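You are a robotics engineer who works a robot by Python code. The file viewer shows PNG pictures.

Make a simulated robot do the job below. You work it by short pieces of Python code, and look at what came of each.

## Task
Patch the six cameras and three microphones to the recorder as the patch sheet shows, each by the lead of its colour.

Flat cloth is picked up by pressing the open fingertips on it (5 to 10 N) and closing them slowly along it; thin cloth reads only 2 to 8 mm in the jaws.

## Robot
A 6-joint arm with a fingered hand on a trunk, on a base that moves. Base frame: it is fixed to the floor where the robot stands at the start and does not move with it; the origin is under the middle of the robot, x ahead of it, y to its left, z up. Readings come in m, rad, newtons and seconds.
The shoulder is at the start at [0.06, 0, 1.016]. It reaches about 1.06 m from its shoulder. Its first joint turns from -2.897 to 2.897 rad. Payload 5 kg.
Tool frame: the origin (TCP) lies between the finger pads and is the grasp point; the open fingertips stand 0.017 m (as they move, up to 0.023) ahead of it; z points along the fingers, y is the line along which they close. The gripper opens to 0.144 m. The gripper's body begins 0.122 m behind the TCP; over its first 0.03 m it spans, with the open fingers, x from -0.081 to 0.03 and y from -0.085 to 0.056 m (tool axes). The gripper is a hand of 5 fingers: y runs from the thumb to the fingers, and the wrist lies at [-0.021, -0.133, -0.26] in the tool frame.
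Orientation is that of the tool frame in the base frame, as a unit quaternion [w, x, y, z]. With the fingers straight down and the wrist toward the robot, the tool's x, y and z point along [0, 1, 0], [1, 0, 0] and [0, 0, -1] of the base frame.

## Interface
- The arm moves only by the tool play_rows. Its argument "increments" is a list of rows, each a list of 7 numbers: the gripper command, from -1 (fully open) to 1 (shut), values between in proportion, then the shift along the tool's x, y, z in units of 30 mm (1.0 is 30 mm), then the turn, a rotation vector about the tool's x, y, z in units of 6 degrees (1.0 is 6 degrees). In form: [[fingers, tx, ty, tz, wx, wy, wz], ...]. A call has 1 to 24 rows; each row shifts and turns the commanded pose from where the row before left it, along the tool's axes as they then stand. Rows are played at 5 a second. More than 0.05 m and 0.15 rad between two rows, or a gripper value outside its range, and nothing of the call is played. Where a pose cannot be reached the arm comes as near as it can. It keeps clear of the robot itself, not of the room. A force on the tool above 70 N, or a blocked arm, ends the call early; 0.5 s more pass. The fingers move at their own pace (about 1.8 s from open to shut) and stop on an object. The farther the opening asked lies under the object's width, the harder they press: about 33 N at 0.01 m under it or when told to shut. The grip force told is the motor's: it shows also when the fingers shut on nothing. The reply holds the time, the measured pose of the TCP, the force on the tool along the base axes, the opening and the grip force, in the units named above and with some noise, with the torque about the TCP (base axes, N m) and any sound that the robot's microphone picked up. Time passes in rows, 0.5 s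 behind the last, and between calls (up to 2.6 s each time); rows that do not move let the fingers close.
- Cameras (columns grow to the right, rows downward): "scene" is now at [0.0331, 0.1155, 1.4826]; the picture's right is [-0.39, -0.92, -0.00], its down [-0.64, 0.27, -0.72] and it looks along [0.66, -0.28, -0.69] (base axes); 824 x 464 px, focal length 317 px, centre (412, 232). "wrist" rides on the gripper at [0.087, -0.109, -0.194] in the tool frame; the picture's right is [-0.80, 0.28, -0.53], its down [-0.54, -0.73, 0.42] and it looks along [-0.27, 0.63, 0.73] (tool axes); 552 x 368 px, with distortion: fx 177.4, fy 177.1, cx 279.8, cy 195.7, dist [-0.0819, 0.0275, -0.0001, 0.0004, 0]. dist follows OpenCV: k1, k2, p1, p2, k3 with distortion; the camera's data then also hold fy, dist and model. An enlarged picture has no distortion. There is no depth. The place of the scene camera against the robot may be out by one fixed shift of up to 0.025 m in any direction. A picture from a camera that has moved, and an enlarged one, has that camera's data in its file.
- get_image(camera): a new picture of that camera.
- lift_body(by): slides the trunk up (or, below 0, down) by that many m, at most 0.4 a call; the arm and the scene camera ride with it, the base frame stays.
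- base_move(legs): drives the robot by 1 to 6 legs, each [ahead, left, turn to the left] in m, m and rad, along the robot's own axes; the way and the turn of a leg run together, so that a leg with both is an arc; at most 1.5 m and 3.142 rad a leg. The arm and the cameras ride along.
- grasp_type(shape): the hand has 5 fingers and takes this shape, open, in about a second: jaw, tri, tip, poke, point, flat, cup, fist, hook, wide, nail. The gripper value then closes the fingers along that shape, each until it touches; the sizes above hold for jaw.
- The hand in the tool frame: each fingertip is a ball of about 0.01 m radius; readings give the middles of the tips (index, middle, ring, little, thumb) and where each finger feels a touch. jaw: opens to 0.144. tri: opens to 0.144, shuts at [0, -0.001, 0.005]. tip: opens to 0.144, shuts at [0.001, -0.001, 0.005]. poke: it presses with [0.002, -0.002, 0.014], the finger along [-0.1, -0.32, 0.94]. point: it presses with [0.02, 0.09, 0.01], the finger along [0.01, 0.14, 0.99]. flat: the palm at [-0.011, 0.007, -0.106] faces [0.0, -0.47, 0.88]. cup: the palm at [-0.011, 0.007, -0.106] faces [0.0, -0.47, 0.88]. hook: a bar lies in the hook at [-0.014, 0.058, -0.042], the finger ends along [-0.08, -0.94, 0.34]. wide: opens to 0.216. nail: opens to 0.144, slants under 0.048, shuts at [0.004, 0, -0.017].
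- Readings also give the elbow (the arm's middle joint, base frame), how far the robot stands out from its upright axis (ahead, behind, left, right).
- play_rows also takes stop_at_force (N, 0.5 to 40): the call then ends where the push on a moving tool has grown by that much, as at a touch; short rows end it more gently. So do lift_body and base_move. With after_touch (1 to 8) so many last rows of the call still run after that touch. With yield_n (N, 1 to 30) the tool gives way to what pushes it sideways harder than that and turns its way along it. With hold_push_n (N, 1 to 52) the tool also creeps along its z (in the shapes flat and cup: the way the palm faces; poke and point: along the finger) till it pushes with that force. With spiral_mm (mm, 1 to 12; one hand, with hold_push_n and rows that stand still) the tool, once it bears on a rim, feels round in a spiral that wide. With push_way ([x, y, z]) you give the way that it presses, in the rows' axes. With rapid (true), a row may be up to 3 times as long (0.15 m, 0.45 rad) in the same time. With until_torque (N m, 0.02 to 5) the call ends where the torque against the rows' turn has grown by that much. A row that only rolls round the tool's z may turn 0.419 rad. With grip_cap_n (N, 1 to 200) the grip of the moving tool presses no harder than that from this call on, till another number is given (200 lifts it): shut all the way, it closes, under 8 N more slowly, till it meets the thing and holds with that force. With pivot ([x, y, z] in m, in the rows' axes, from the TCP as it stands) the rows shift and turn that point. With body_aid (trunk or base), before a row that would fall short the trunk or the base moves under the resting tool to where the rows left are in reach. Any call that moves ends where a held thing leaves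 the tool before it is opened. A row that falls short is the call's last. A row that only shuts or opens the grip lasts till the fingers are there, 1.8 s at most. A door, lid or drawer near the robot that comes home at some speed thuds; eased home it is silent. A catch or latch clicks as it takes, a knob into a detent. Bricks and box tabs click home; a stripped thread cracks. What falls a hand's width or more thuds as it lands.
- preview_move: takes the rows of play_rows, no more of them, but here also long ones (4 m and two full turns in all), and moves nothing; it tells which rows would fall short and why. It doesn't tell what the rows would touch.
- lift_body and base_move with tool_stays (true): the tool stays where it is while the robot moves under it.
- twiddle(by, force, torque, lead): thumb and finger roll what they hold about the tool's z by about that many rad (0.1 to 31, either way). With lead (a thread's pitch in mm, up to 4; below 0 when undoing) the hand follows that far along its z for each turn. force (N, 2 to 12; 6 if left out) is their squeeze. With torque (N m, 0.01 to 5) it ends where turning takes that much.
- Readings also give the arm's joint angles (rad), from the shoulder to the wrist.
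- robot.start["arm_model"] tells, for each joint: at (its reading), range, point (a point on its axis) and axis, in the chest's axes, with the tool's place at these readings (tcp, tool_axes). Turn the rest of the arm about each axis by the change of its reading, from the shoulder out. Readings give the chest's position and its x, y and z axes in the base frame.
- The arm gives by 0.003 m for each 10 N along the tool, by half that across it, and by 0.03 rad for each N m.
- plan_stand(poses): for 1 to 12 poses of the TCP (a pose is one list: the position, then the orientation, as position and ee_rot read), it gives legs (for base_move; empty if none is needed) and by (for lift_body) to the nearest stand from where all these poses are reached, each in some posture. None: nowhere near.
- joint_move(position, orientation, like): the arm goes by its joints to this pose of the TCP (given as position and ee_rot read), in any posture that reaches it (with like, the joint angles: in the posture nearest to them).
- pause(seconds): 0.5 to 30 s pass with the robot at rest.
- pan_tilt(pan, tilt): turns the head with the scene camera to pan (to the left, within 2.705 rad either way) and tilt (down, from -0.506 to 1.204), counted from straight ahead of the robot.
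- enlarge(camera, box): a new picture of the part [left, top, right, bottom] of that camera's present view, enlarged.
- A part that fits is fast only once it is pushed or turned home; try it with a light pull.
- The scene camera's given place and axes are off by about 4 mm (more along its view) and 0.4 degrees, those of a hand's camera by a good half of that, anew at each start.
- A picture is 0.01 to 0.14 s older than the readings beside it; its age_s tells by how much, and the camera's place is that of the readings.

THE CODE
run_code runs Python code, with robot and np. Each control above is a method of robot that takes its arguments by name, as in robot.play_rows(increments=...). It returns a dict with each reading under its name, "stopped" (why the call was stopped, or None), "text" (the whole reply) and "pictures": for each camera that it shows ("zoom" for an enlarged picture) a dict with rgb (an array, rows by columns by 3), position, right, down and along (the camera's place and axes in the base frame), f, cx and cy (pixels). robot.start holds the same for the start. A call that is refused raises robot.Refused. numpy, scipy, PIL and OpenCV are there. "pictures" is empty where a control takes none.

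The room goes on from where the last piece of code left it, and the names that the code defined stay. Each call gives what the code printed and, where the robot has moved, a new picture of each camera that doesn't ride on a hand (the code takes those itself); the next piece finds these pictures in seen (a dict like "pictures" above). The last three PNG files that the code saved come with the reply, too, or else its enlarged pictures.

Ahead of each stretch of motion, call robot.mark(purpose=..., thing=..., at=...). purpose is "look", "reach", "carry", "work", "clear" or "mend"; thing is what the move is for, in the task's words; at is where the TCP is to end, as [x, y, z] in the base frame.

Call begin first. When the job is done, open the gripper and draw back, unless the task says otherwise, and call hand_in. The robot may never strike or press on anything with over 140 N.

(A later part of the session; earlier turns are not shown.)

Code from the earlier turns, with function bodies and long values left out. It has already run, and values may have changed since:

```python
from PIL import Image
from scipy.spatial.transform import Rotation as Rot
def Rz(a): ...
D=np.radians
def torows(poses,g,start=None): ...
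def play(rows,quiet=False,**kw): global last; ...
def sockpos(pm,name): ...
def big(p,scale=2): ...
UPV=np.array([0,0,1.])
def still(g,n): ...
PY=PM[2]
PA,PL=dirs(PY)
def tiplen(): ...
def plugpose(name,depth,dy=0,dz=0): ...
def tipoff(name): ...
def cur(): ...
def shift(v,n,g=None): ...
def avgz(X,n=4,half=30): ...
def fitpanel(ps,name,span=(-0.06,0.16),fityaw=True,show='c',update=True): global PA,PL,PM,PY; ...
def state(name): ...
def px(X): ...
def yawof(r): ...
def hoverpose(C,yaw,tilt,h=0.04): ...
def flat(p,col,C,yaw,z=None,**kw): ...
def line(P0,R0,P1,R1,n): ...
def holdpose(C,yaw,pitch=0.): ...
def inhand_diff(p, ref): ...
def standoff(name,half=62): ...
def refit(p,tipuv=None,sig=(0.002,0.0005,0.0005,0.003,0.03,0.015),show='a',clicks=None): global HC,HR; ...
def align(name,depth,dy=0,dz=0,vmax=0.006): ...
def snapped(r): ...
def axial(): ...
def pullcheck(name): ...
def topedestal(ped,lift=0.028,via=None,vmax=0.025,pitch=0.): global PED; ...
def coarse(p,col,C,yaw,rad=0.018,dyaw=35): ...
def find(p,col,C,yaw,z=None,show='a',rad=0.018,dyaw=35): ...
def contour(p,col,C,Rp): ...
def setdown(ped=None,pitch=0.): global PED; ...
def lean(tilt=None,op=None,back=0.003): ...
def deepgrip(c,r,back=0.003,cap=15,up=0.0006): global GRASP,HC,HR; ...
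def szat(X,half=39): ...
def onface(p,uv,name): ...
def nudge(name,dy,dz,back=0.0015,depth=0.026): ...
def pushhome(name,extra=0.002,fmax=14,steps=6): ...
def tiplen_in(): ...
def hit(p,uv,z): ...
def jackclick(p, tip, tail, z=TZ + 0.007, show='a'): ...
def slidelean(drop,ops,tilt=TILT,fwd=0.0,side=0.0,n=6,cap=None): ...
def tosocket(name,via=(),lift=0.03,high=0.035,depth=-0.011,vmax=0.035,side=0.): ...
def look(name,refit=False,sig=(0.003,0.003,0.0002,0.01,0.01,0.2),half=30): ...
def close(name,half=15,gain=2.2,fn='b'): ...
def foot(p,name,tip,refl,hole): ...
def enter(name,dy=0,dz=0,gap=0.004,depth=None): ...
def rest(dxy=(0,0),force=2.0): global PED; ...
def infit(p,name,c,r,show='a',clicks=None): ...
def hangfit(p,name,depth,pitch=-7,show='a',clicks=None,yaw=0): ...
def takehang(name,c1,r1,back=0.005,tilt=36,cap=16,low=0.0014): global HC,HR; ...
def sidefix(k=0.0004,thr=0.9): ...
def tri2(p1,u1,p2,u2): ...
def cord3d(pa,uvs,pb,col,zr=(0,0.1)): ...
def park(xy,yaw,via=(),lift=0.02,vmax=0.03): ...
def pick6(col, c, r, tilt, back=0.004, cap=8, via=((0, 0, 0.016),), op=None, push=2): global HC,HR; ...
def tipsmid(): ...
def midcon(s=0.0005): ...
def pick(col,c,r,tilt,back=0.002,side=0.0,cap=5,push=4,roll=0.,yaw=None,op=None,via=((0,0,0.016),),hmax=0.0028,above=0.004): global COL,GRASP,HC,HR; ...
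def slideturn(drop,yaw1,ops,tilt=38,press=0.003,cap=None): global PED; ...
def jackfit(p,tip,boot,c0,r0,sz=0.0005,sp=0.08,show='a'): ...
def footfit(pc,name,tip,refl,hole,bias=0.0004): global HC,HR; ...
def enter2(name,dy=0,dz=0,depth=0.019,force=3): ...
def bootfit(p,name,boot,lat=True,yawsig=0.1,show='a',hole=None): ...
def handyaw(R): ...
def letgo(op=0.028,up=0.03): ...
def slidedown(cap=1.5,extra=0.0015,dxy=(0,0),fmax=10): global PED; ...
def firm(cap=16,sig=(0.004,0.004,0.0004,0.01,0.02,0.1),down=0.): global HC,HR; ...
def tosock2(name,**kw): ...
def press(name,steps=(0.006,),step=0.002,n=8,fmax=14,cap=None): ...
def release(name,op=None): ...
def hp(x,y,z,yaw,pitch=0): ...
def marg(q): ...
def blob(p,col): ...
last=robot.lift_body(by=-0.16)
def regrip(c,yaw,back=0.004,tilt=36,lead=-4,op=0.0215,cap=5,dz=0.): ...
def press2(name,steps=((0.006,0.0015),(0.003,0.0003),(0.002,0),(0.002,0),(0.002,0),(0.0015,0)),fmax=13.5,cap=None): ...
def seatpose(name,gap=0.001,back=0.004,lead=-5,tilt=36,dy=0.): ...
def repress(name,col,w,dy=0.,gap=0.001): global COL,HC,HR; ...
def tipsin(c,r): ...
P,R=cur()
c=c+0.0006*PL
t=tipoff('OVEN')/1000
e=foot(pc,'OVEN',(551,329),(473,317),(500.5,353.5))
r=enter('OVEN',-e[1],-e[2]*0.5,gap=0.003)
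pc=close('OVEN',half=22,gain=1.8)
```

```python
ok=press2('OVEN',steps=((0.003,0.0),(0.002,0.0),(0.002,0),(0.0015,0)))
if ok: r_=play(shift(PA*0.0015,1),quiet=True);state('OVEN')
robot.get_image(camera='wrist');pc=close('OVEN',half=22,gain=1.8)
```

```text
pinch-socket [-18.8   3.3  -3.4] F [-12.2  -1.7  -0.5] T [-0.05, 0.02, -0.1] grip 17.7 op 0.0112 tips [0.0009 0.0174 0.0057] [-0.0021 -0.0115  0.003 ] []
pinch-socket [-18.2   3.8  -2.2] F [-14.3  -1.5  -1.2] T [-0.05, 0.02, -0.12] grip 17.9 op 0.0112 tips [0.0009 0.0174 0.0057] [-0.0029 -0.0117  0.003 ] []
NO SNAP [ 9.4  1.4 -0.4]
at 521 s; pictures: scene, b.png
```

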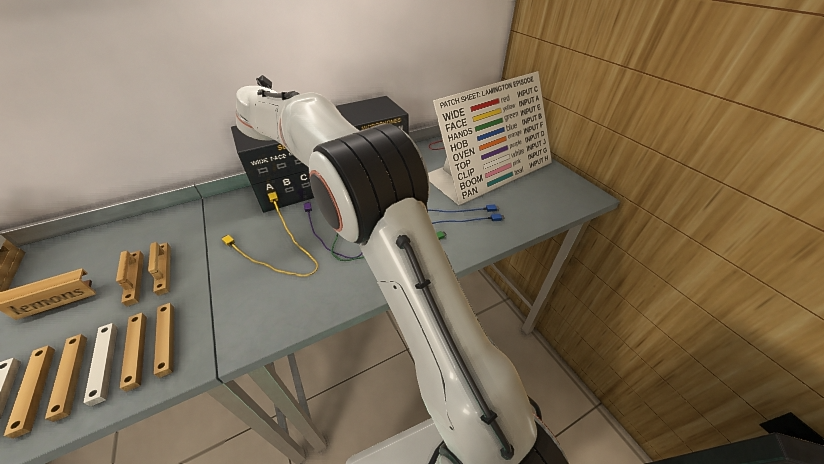

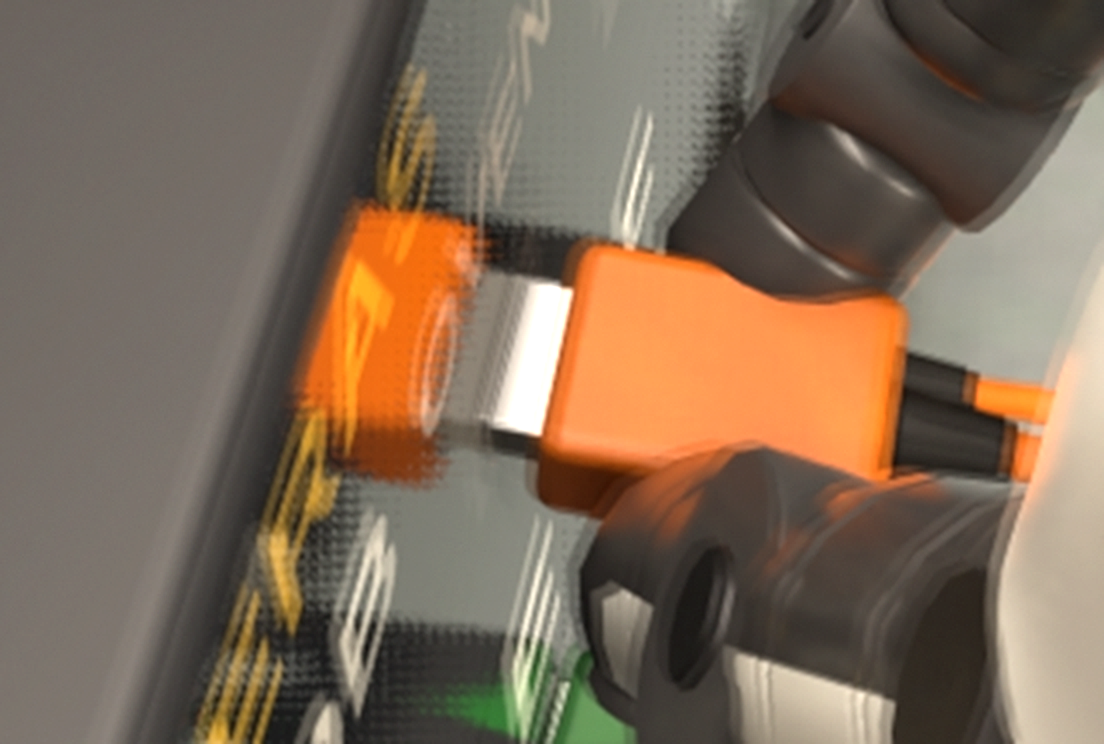

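```python
pc=close('OVEN',half=18,gain=1.5)
P,R=cur();S=sockpos(PM,'OVEN')
p=avgz(S-0.015*PA,3,26)
c,r=infit(p,'OVEN',S-PA*(tiplen()-0.0048),Rz(PY),show='a')
ps2=szat(S-0.02*PA,24);Image.fromarray(big(ps2)).save('c.png');print(np.degrees(np.arccos(-R[2,2])),np.degrees(handyaw(R)))
```

```text
orange centre [0.8509 0.0185 0.9948] yaw,pitch(down+),roll [ 4.1 -1.2 -0. ] n [515] rms mm [0.24] moved mm [-0.8  0.4 -0.6]
   depth mm 4.0 tips mid in plug [-3.1 -0.1 -2.7] rel. yaw,pitch [-0.8 -1.2 -0. ]
32.27193972106484 -1.760634684856388
at 521 s; pictures: b.png, a.png, c.png
```

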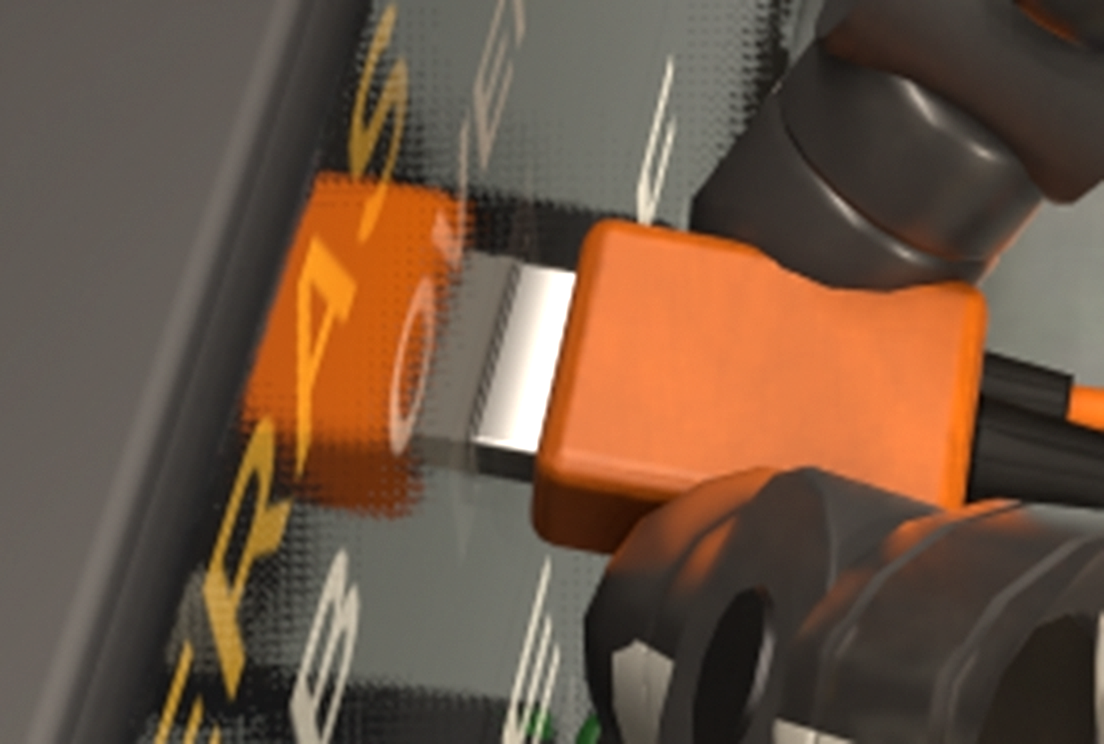

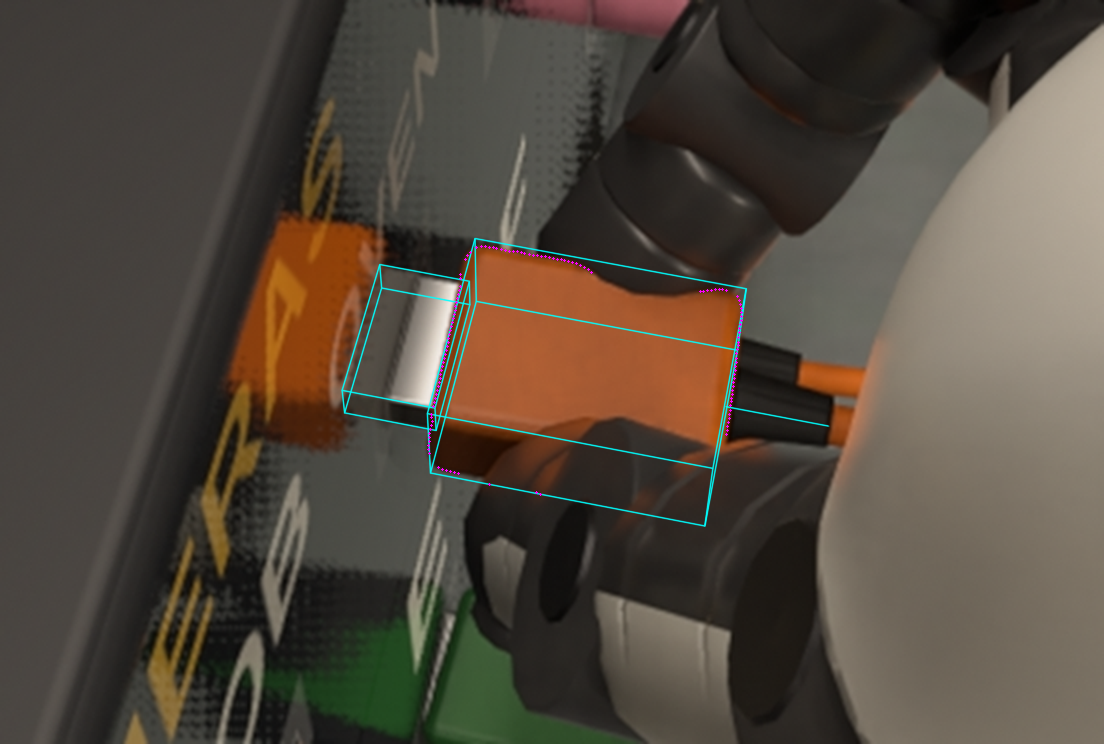

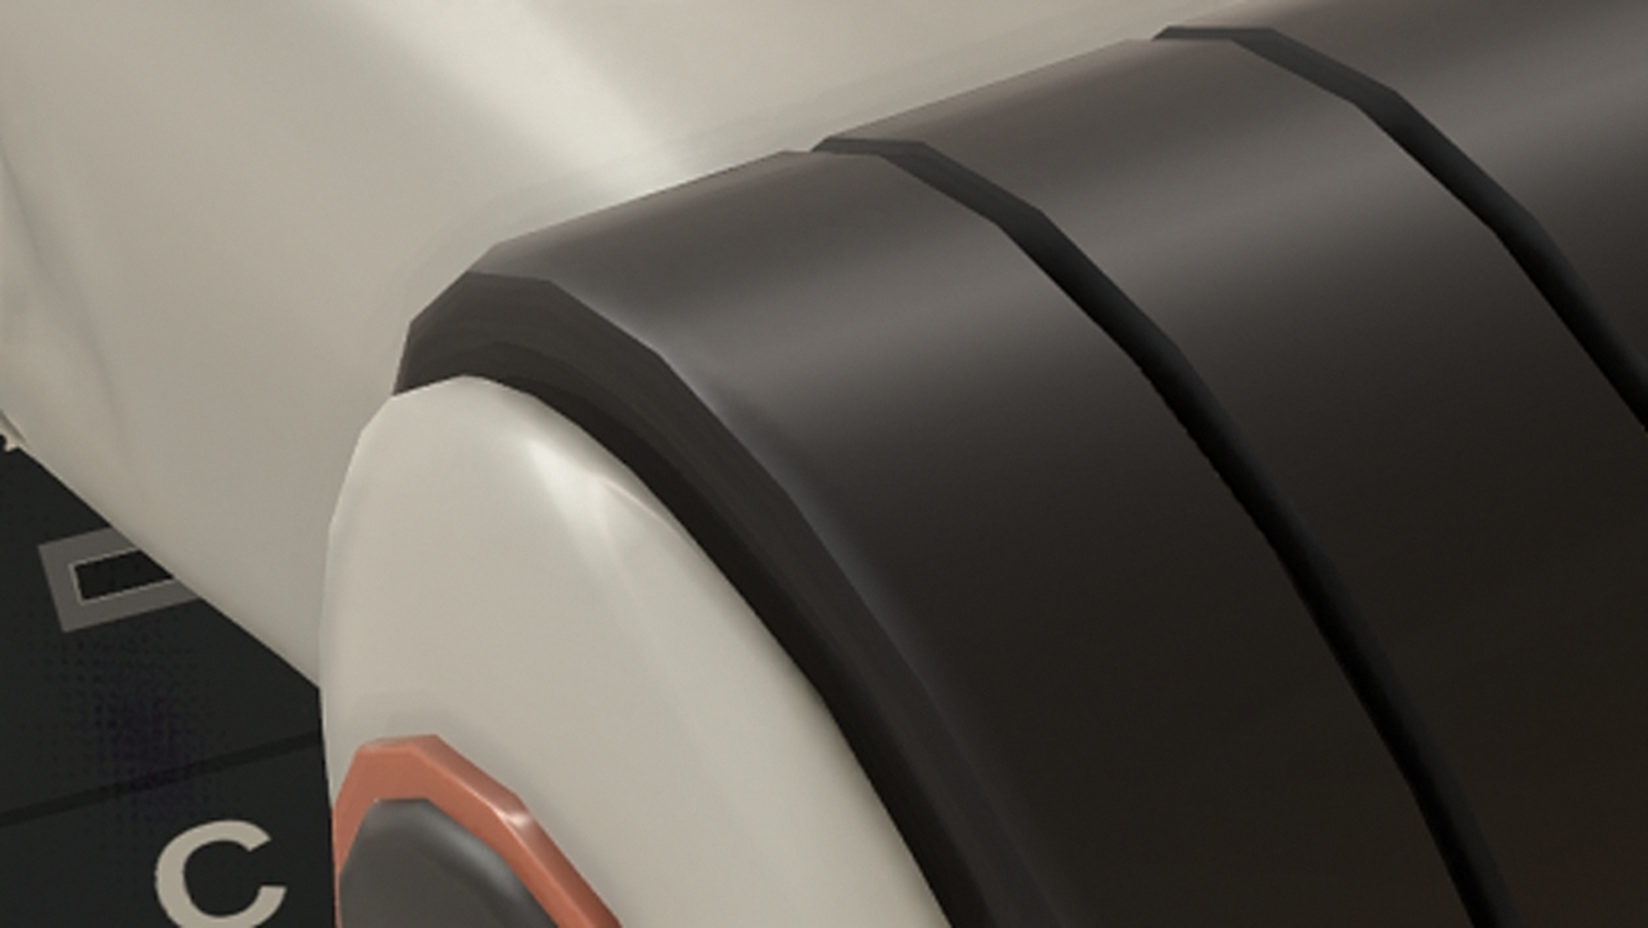

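```python
def turnabout(X,rv,sh=np.zeros(3),n=1):
    P,R=cur();Q=Rot.from_rotvec(rv).as_matrix();return torows(line(P,R,X+Q@(P-X)+sh,Q@R,n),1)
def mt():
    B=np.array([PA,PL,UPV]);print('   F',(B@np.array(last.get('mean force',last['ft_force']))).round(1),'T',(B@np.array(last['ft_torque'])).round(3))
r_=play(turnabout(S,-PA*D(4),n=2)+still(1,1),quiet=True);state('OVEN');mt();print(snapped(r_),tipoff('OVEN').round(1))
robot.get_image(camera='wrist');pc=close('OVEN',half=18,gain=1.5)
```

```text
pinch-socket [-17.7   3.5  -1.9] F [-10.7  -1.2   0. ] T [0.03, 0.02, 0.0] grip 17.8 op 0.0111 tips [0.0009 0.0174 0.0057] [-0.0019 -0.012   0.0031] []
   F [-10.7  -1.2   0. ] T [0.032 0.017 0.   ]
False [9.9 1.4 0.2]
at 522 s; pictures: scene, b.png
```

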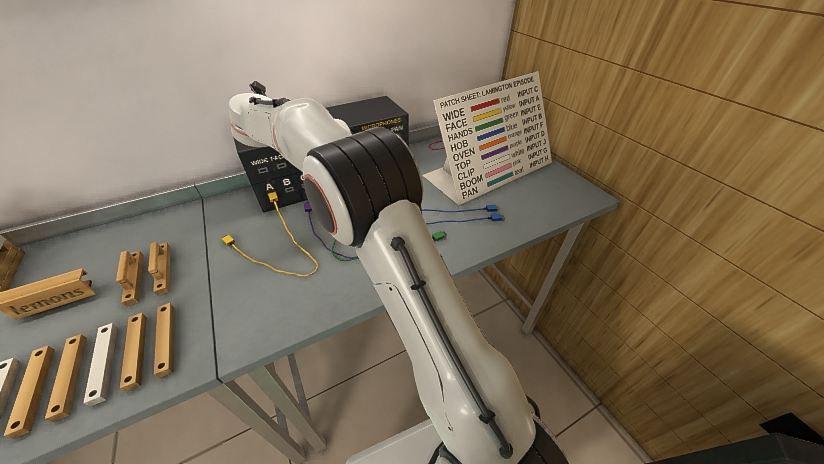

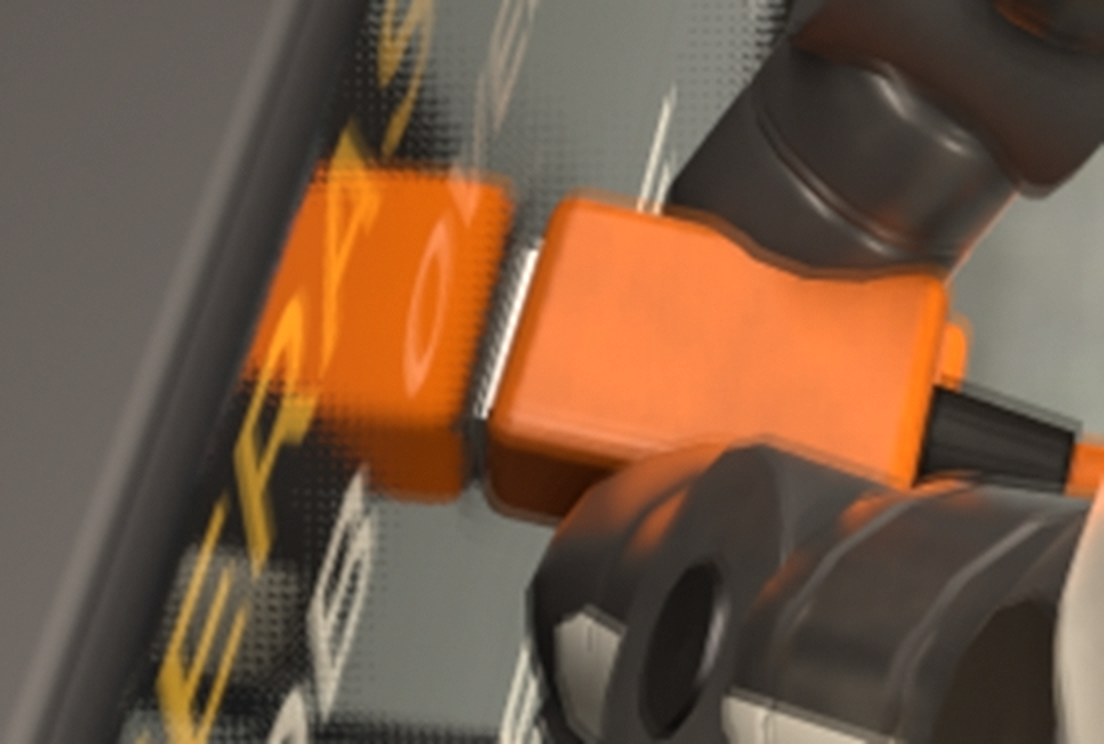

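```python
r_=play(turnabout(S,PA*D(1),sh=PA*0.002-PL*0.0004),quiet=True);state('OVEN');mt();ok=snapped(r_)
robot.get_image(camera='wrist');pc=close('OVEN',half=18,gain=1.5)
```

```text
pinch-socket [-16.1   4.7  -2.5] F [-12.    1.3  -0.7] T [0.0, 0.1, -0.03] grip 18.0 op 0.0108 tips [0.0009 0.0174 0.0057] [-0.0009 -0.0122  0.0031] []
   F [-12.    1.3  -0.7] T [ 0.009  0.1   -0.03 ]
at 523 s; pictures: scene, b.png
```

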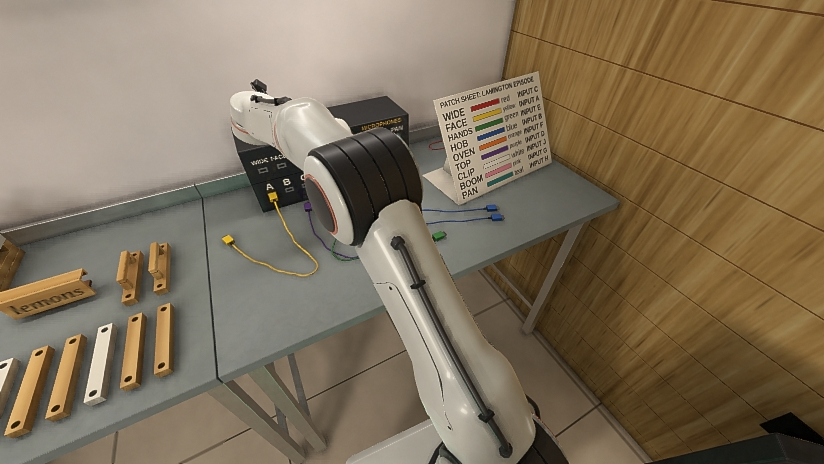

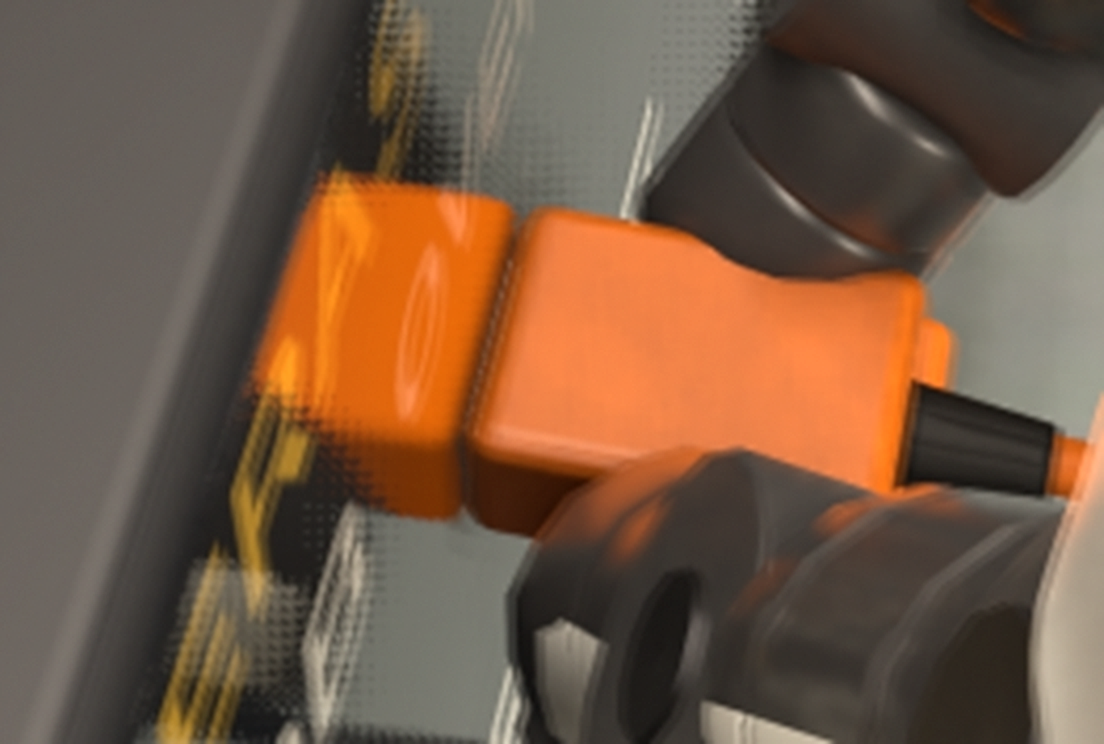

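```python
print(pullcheck('OVEN'));print([l for l in last['text'].split('\n') if 'heard' in l])
g=robot.get_image(camera='wrist');print(g['text']);pc=close('OVEN',half=18,gain=1.5)
```

```text
pinch-socket [-18.1   5.4  -2. ] F [ 2.2 -1.   1. ] T [-0.04, 0.03, 0.06] grip 17.5 op 0.0107 tips [0.0011 0.0167 0.0059] [ 0.0009 -0.0133  0.0047] []
True
[]
taken
at 523 s; pictures: scene, b.png
```

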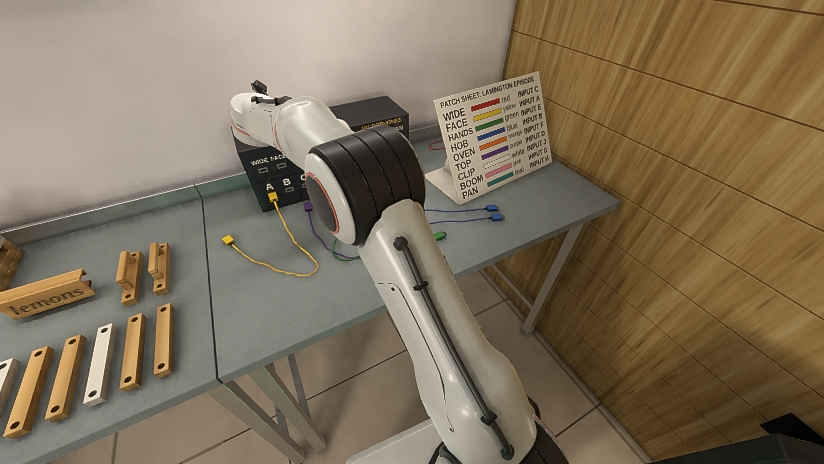

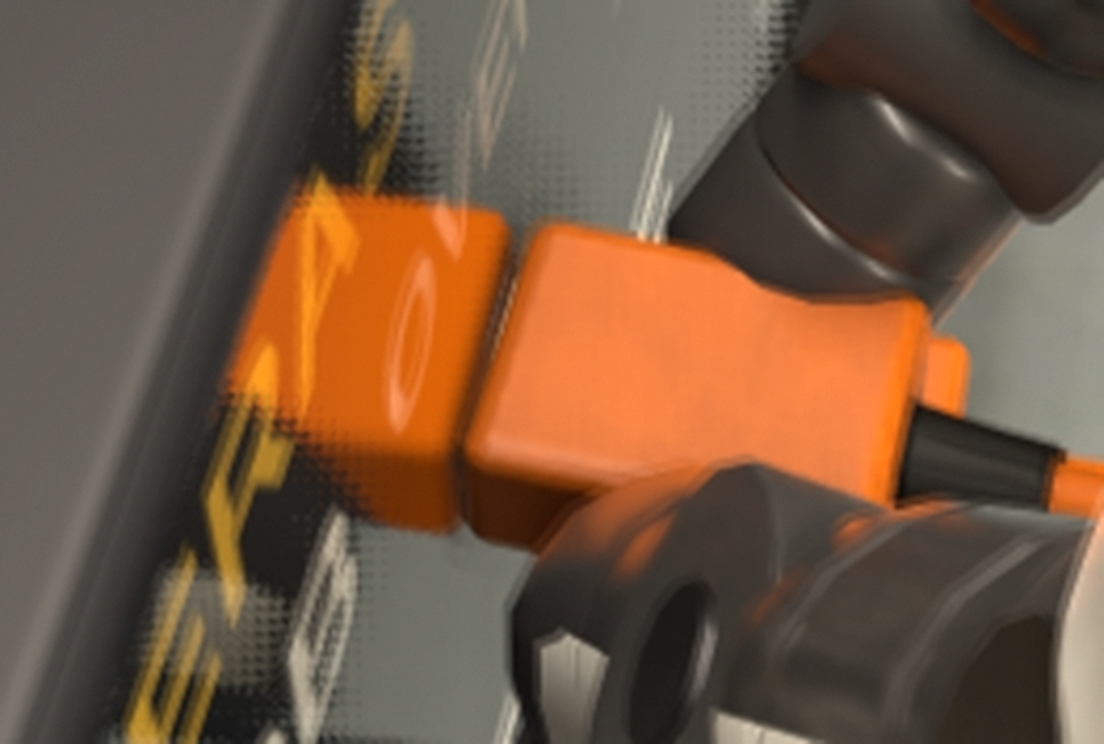

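```python
robot.mark(purpose='work',thing='orange plug in OVEN, reseated since no snap was heard',at=list(map(float,cur()[0])))
r_=play(shift(-PA*0.007-PL*0.0015,3),quiet=True);state('OVEN');mt()
pc=close('OVEN',half=18,gain=1.5)
```

```text
pinch-socket [-22.8   4.1  -3. ] F [10.5  1.7 -0.3] T [0.03, -0.03, 0.08] grip 17.9 op 0.0095 tips [0.0018 0.016  0.0065] [ 0.0039 -0.0154  0.0038] []
   F [10.5  1.7 -0.3] T [ 0.027 -0.032  0.08 ]
at 524 s; pictures: scene, b.png
```

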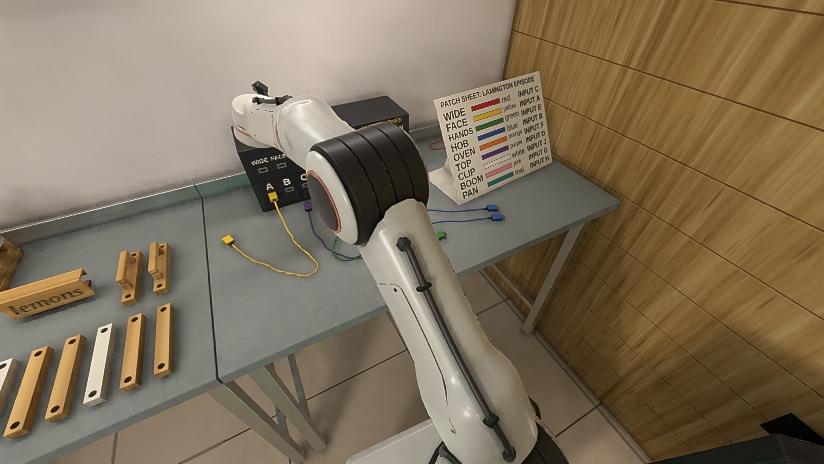

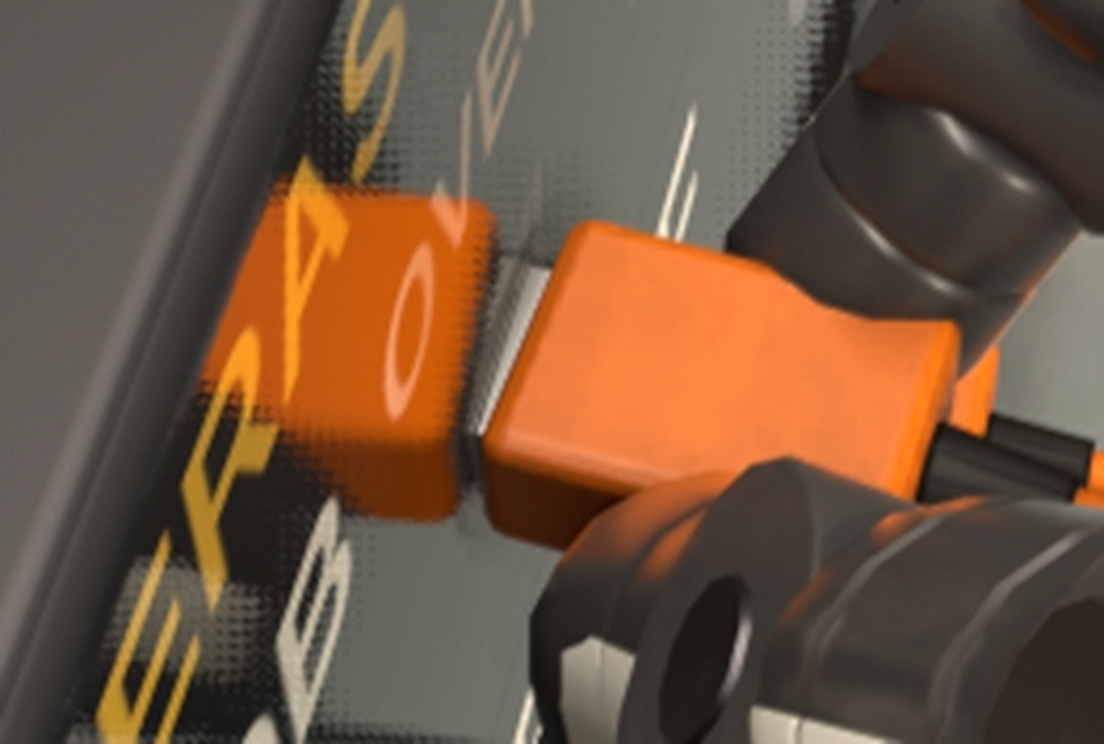

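```python
r_=play(shift(-PA*0.0017,1),quiet=True);state('OVEN');pa_=close('OVEN',half=18,gain=1.5,fn='a')
r_=play(shift(PA*0.0135+PL*0.0005,5),quiet=True);state('OVEN');mt();ok=snapped(r_)
pc=close('OVEN',half=18,gain=1.5)
```

```text
pinch-socket [-26.4   3.6  -2.1] F [4.7 1.  0.4] T [0.03, -0.01, 0.07] grip 18.4 op 0.0096 tips [0.0018 0.016  0.0065] [ 0.0031 -0.0142  0.004 ] []
pinch-socket [-19.5   0.8  -3. ] F [-13.9  -1.3   0. ] T [0.03, 0.07, -0.03] grip 18.5 op 0.0122 tips [0.0005 0.0178 0.0062] [-0.0029 -0.0116  0.0031] []
   F [-13.9  -1.3   0. ] T [ 0.036  0.067 -0.03 ]
at 527 s; pictures: scene, a.png, b.png
```

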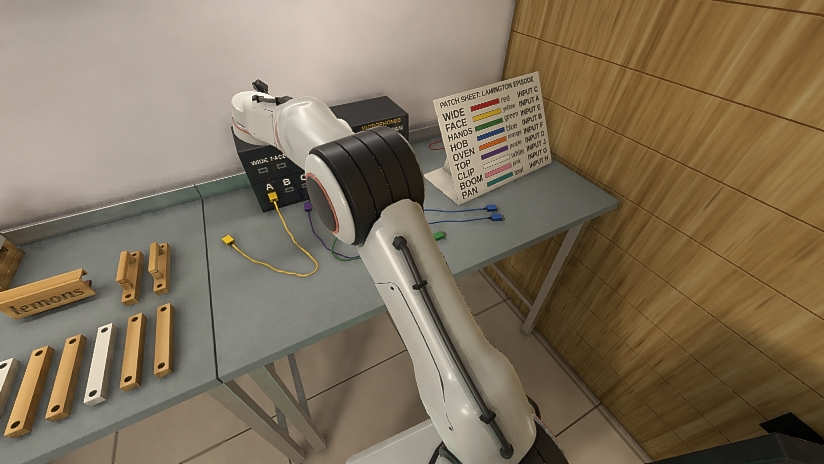

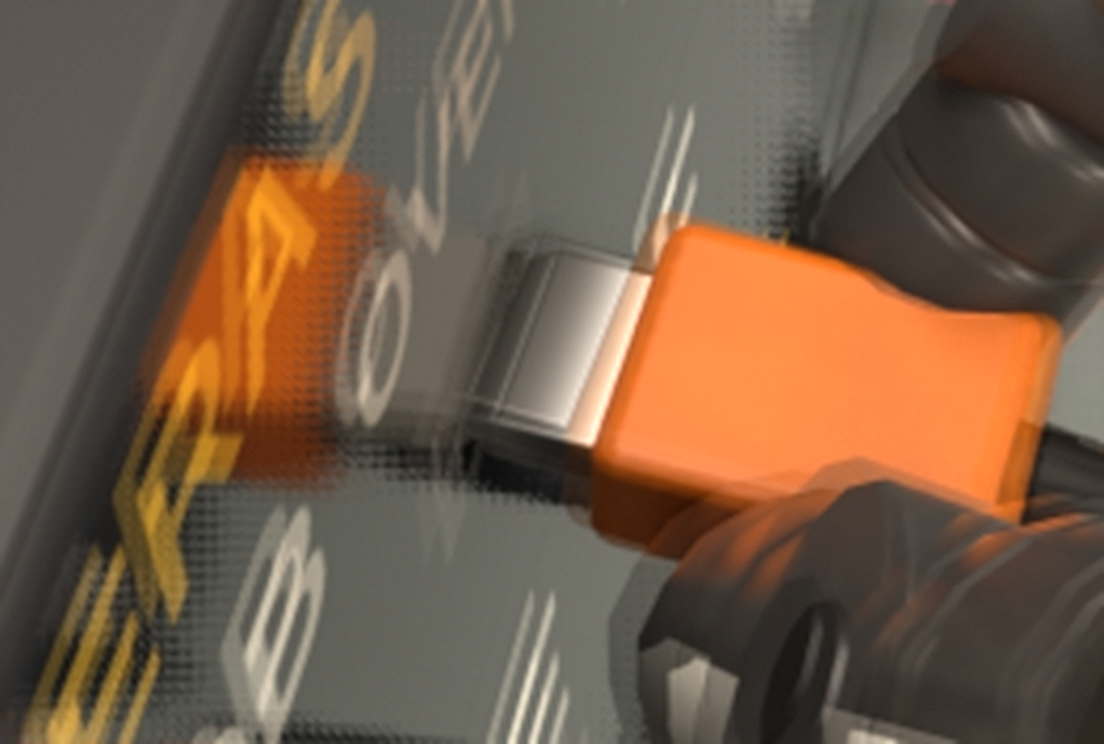

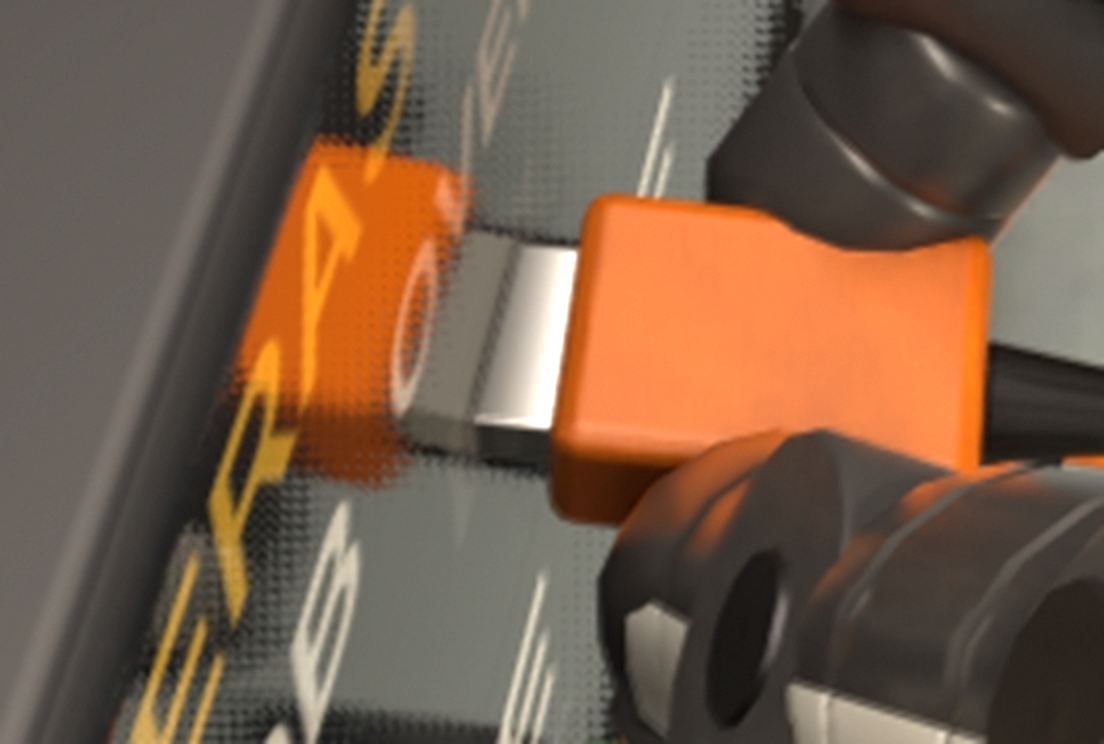

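```python
r_=play(shift(PL*0.0022,2)+still(1,3),quiet=True);state('OVEN');mt();ok=snapped(r_)
if not ok and -axial()<12.5:
    r_=play(shift(PA*0.002,1)+still(1,3),quiet=True);state('OVEN');mt();ok=snapped(r_)
pc=close('OVEN',half=18,gain=1.5)
```

```text
pinch-socket [-20.    2.7  -2.7] F [-13.6  -1.8  -0.4] T [0.02, 0.05, -0.08] grip 18.5 op 0.0117 tips [0.001  0.0193 0.0057] [-0.002  -0.0123  0.0024] []
   F [-13.9  -2.5  -0.3] T [ 0.024  0.048 -0.08 ]
at 528 s; pictures: scene, b.png
```

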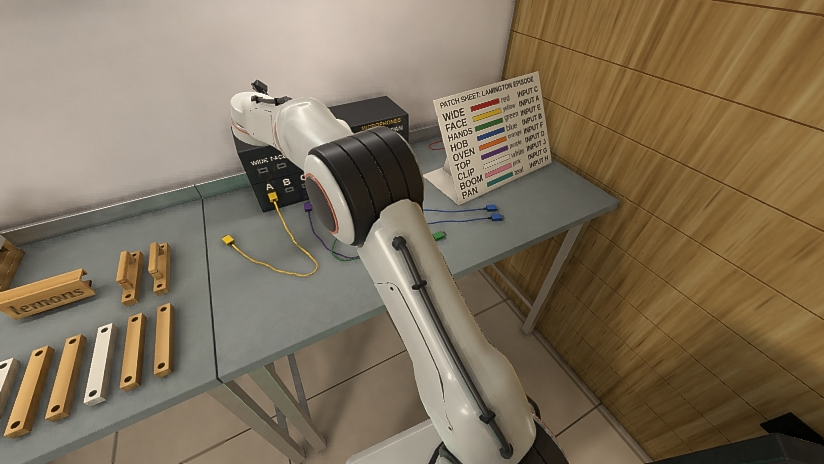

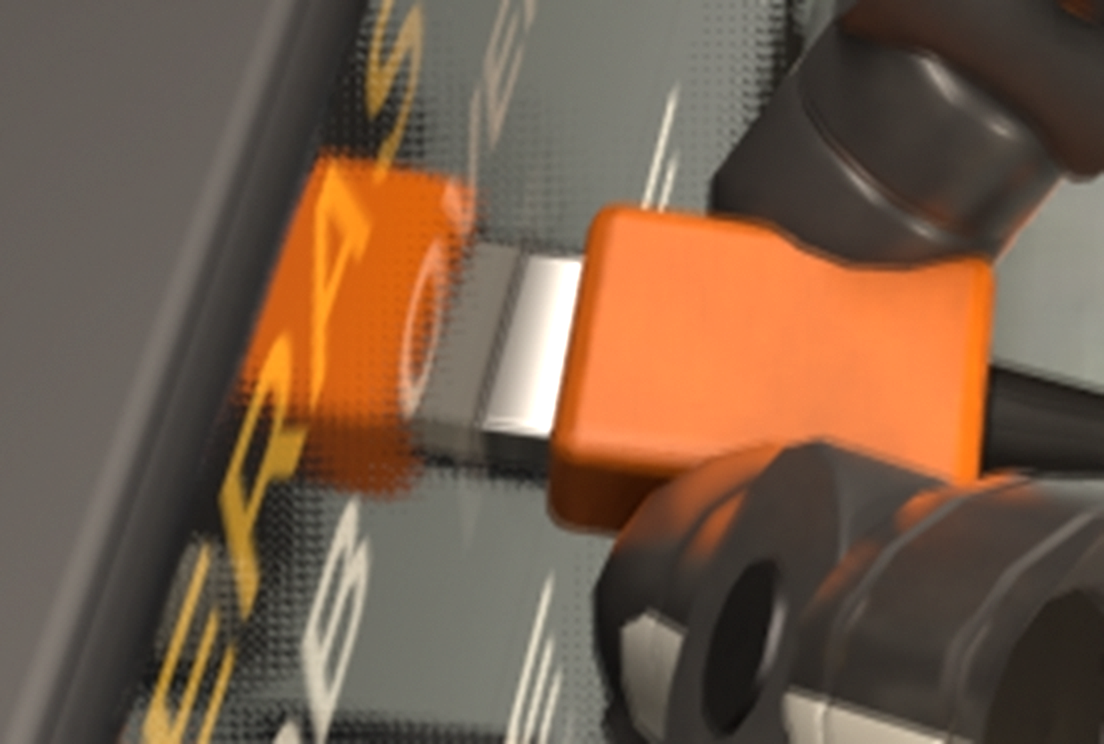

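```python
r_=play(turnabout(S,PA*D(0.7),sh=PL*0.0014+UPV*0.0007,n=2)+still(1,4),quiet=True);state('OVEN');mt();ok=snapped(r_)
if not ok and -axial()<12.5:
    r_=play(shift(PA*0.002,1)+still(1,3),quiet=True);state('OVEN');mt();ok=snapped(r_)
pc=close('OVEN',half=18,gain=1.5)
```

```text
pinch-socket [-20.    5.4  -2.8] F [-13.4  -3.8  -1.6] T [0.01, 0.03, -0.14] grip 18.4 op 0.0117 tips [0.001  0.0193 0.0057] [-0.0011 -0.0118  0.0023] []
   F [-13.4  -3.5  -1.5] T [ 0.013  0.029 -0.14 ]
at 530 s; pictures: scene, b.png
```

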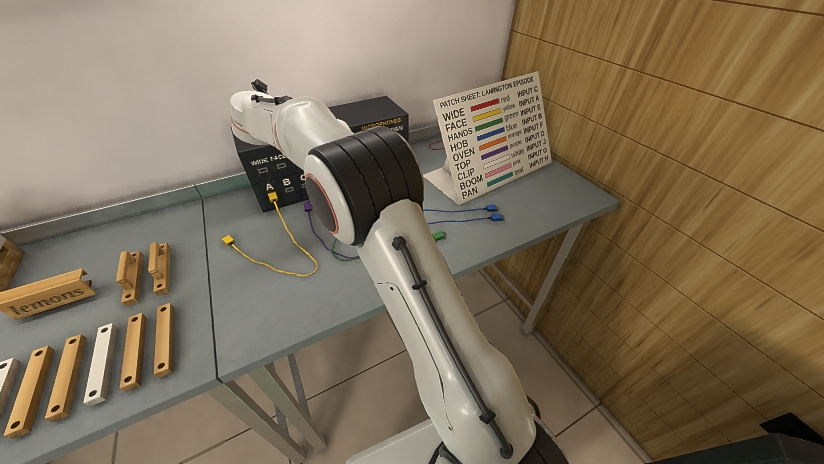

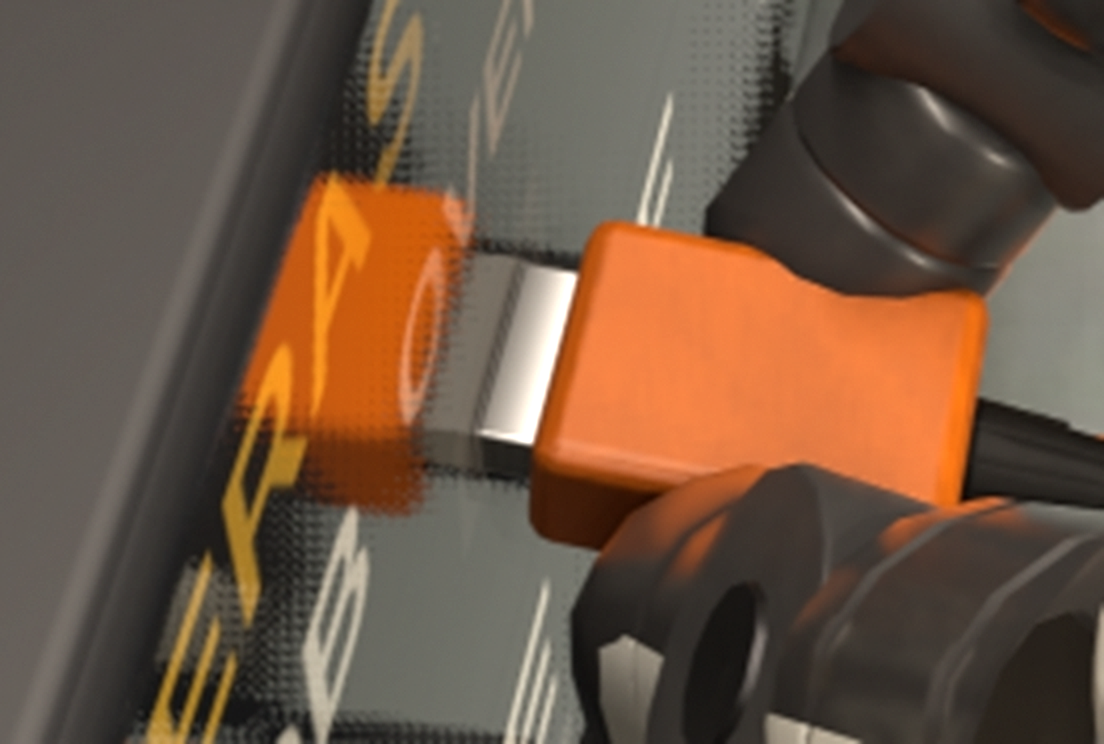

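```python
P,R=cur();r_=play(turnabout(tipsmid(),-UPV*D(4),sh=-PL*0.0012-UPV*0.0008,n=2)+still(1,4),quiet=True);state('OVEN');mt();ok=snapped(r_)
if not ok and -axial()<12.5:
    r_=play(shift(PA*0.002,1)+still(1,3),quiet=True);state('OVEN');mt();ok=snapped(r_)
pc=close('OVEN',half=18,gain=1.5)
```

```text
pinch-socket [-17.2   7.   -2.7] F [-9.9  0.3 -0.5] T [0.01, 0.03, -0.04] grip 18.2 op 0.0104 tips [0.001  0.0179 0.0066] [ 0.0004 -0.0139  0.0047] ['heard: snap']
   F [-10.3   0.2  -0.7] T [ 0.013  0.029 -0.04 ]
at 531 s; pictures: scene, b.png
```

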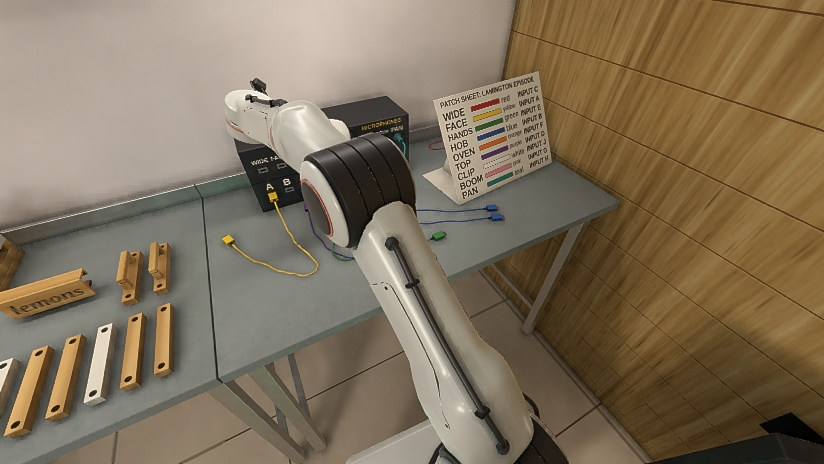

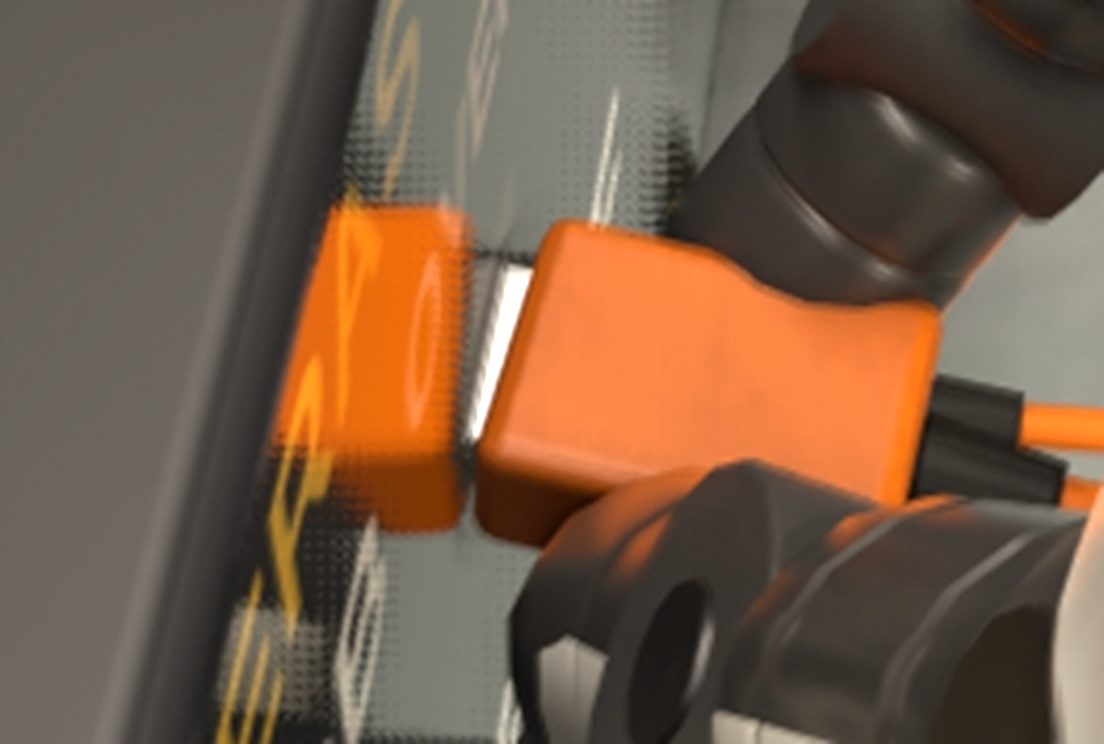

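```python
r_=play(shift(PA*0.0022-PL*0.0026,2)+still(1,1),quiet=True);state('OVEN');mt()
pa_=close('OVEN',half=18,gain=1.5,fn='a')
r_=play(shift(-PA*(max(0,-axial())/1900)-PL*0.0008,2),quiet=True);state('OVEN')
w=release('OVEN',op=0.026)
robot.get_image(camera='wrist');pc=close('OVEN',half=18,gain=1.5)
```

```text
pinch-socket [-17.4   4.4  -2.1] F [-12.4   1.9  -0.3] T [0.02, 0.03, 0.05] grip 17.9 op 0.0101 tips [0.001  0.0179 0.0066] [-0.0011 -0.0128  0.0036] []
   F [-12.4   1.9  -0.3] T [0.022 0.028 0.05 ]
pinch-socket [-18.2   4.2  -2.5] F [-0.1  2.4  0.2] T [0.05, 0.01, 0.18] grip 18.2 op 0.0097 tips [0.0013 0.0163 0.0062] [ 0.0017 -0.0142  0.0038] []
at 534 s; pictures: scene, a.png, b.png
```

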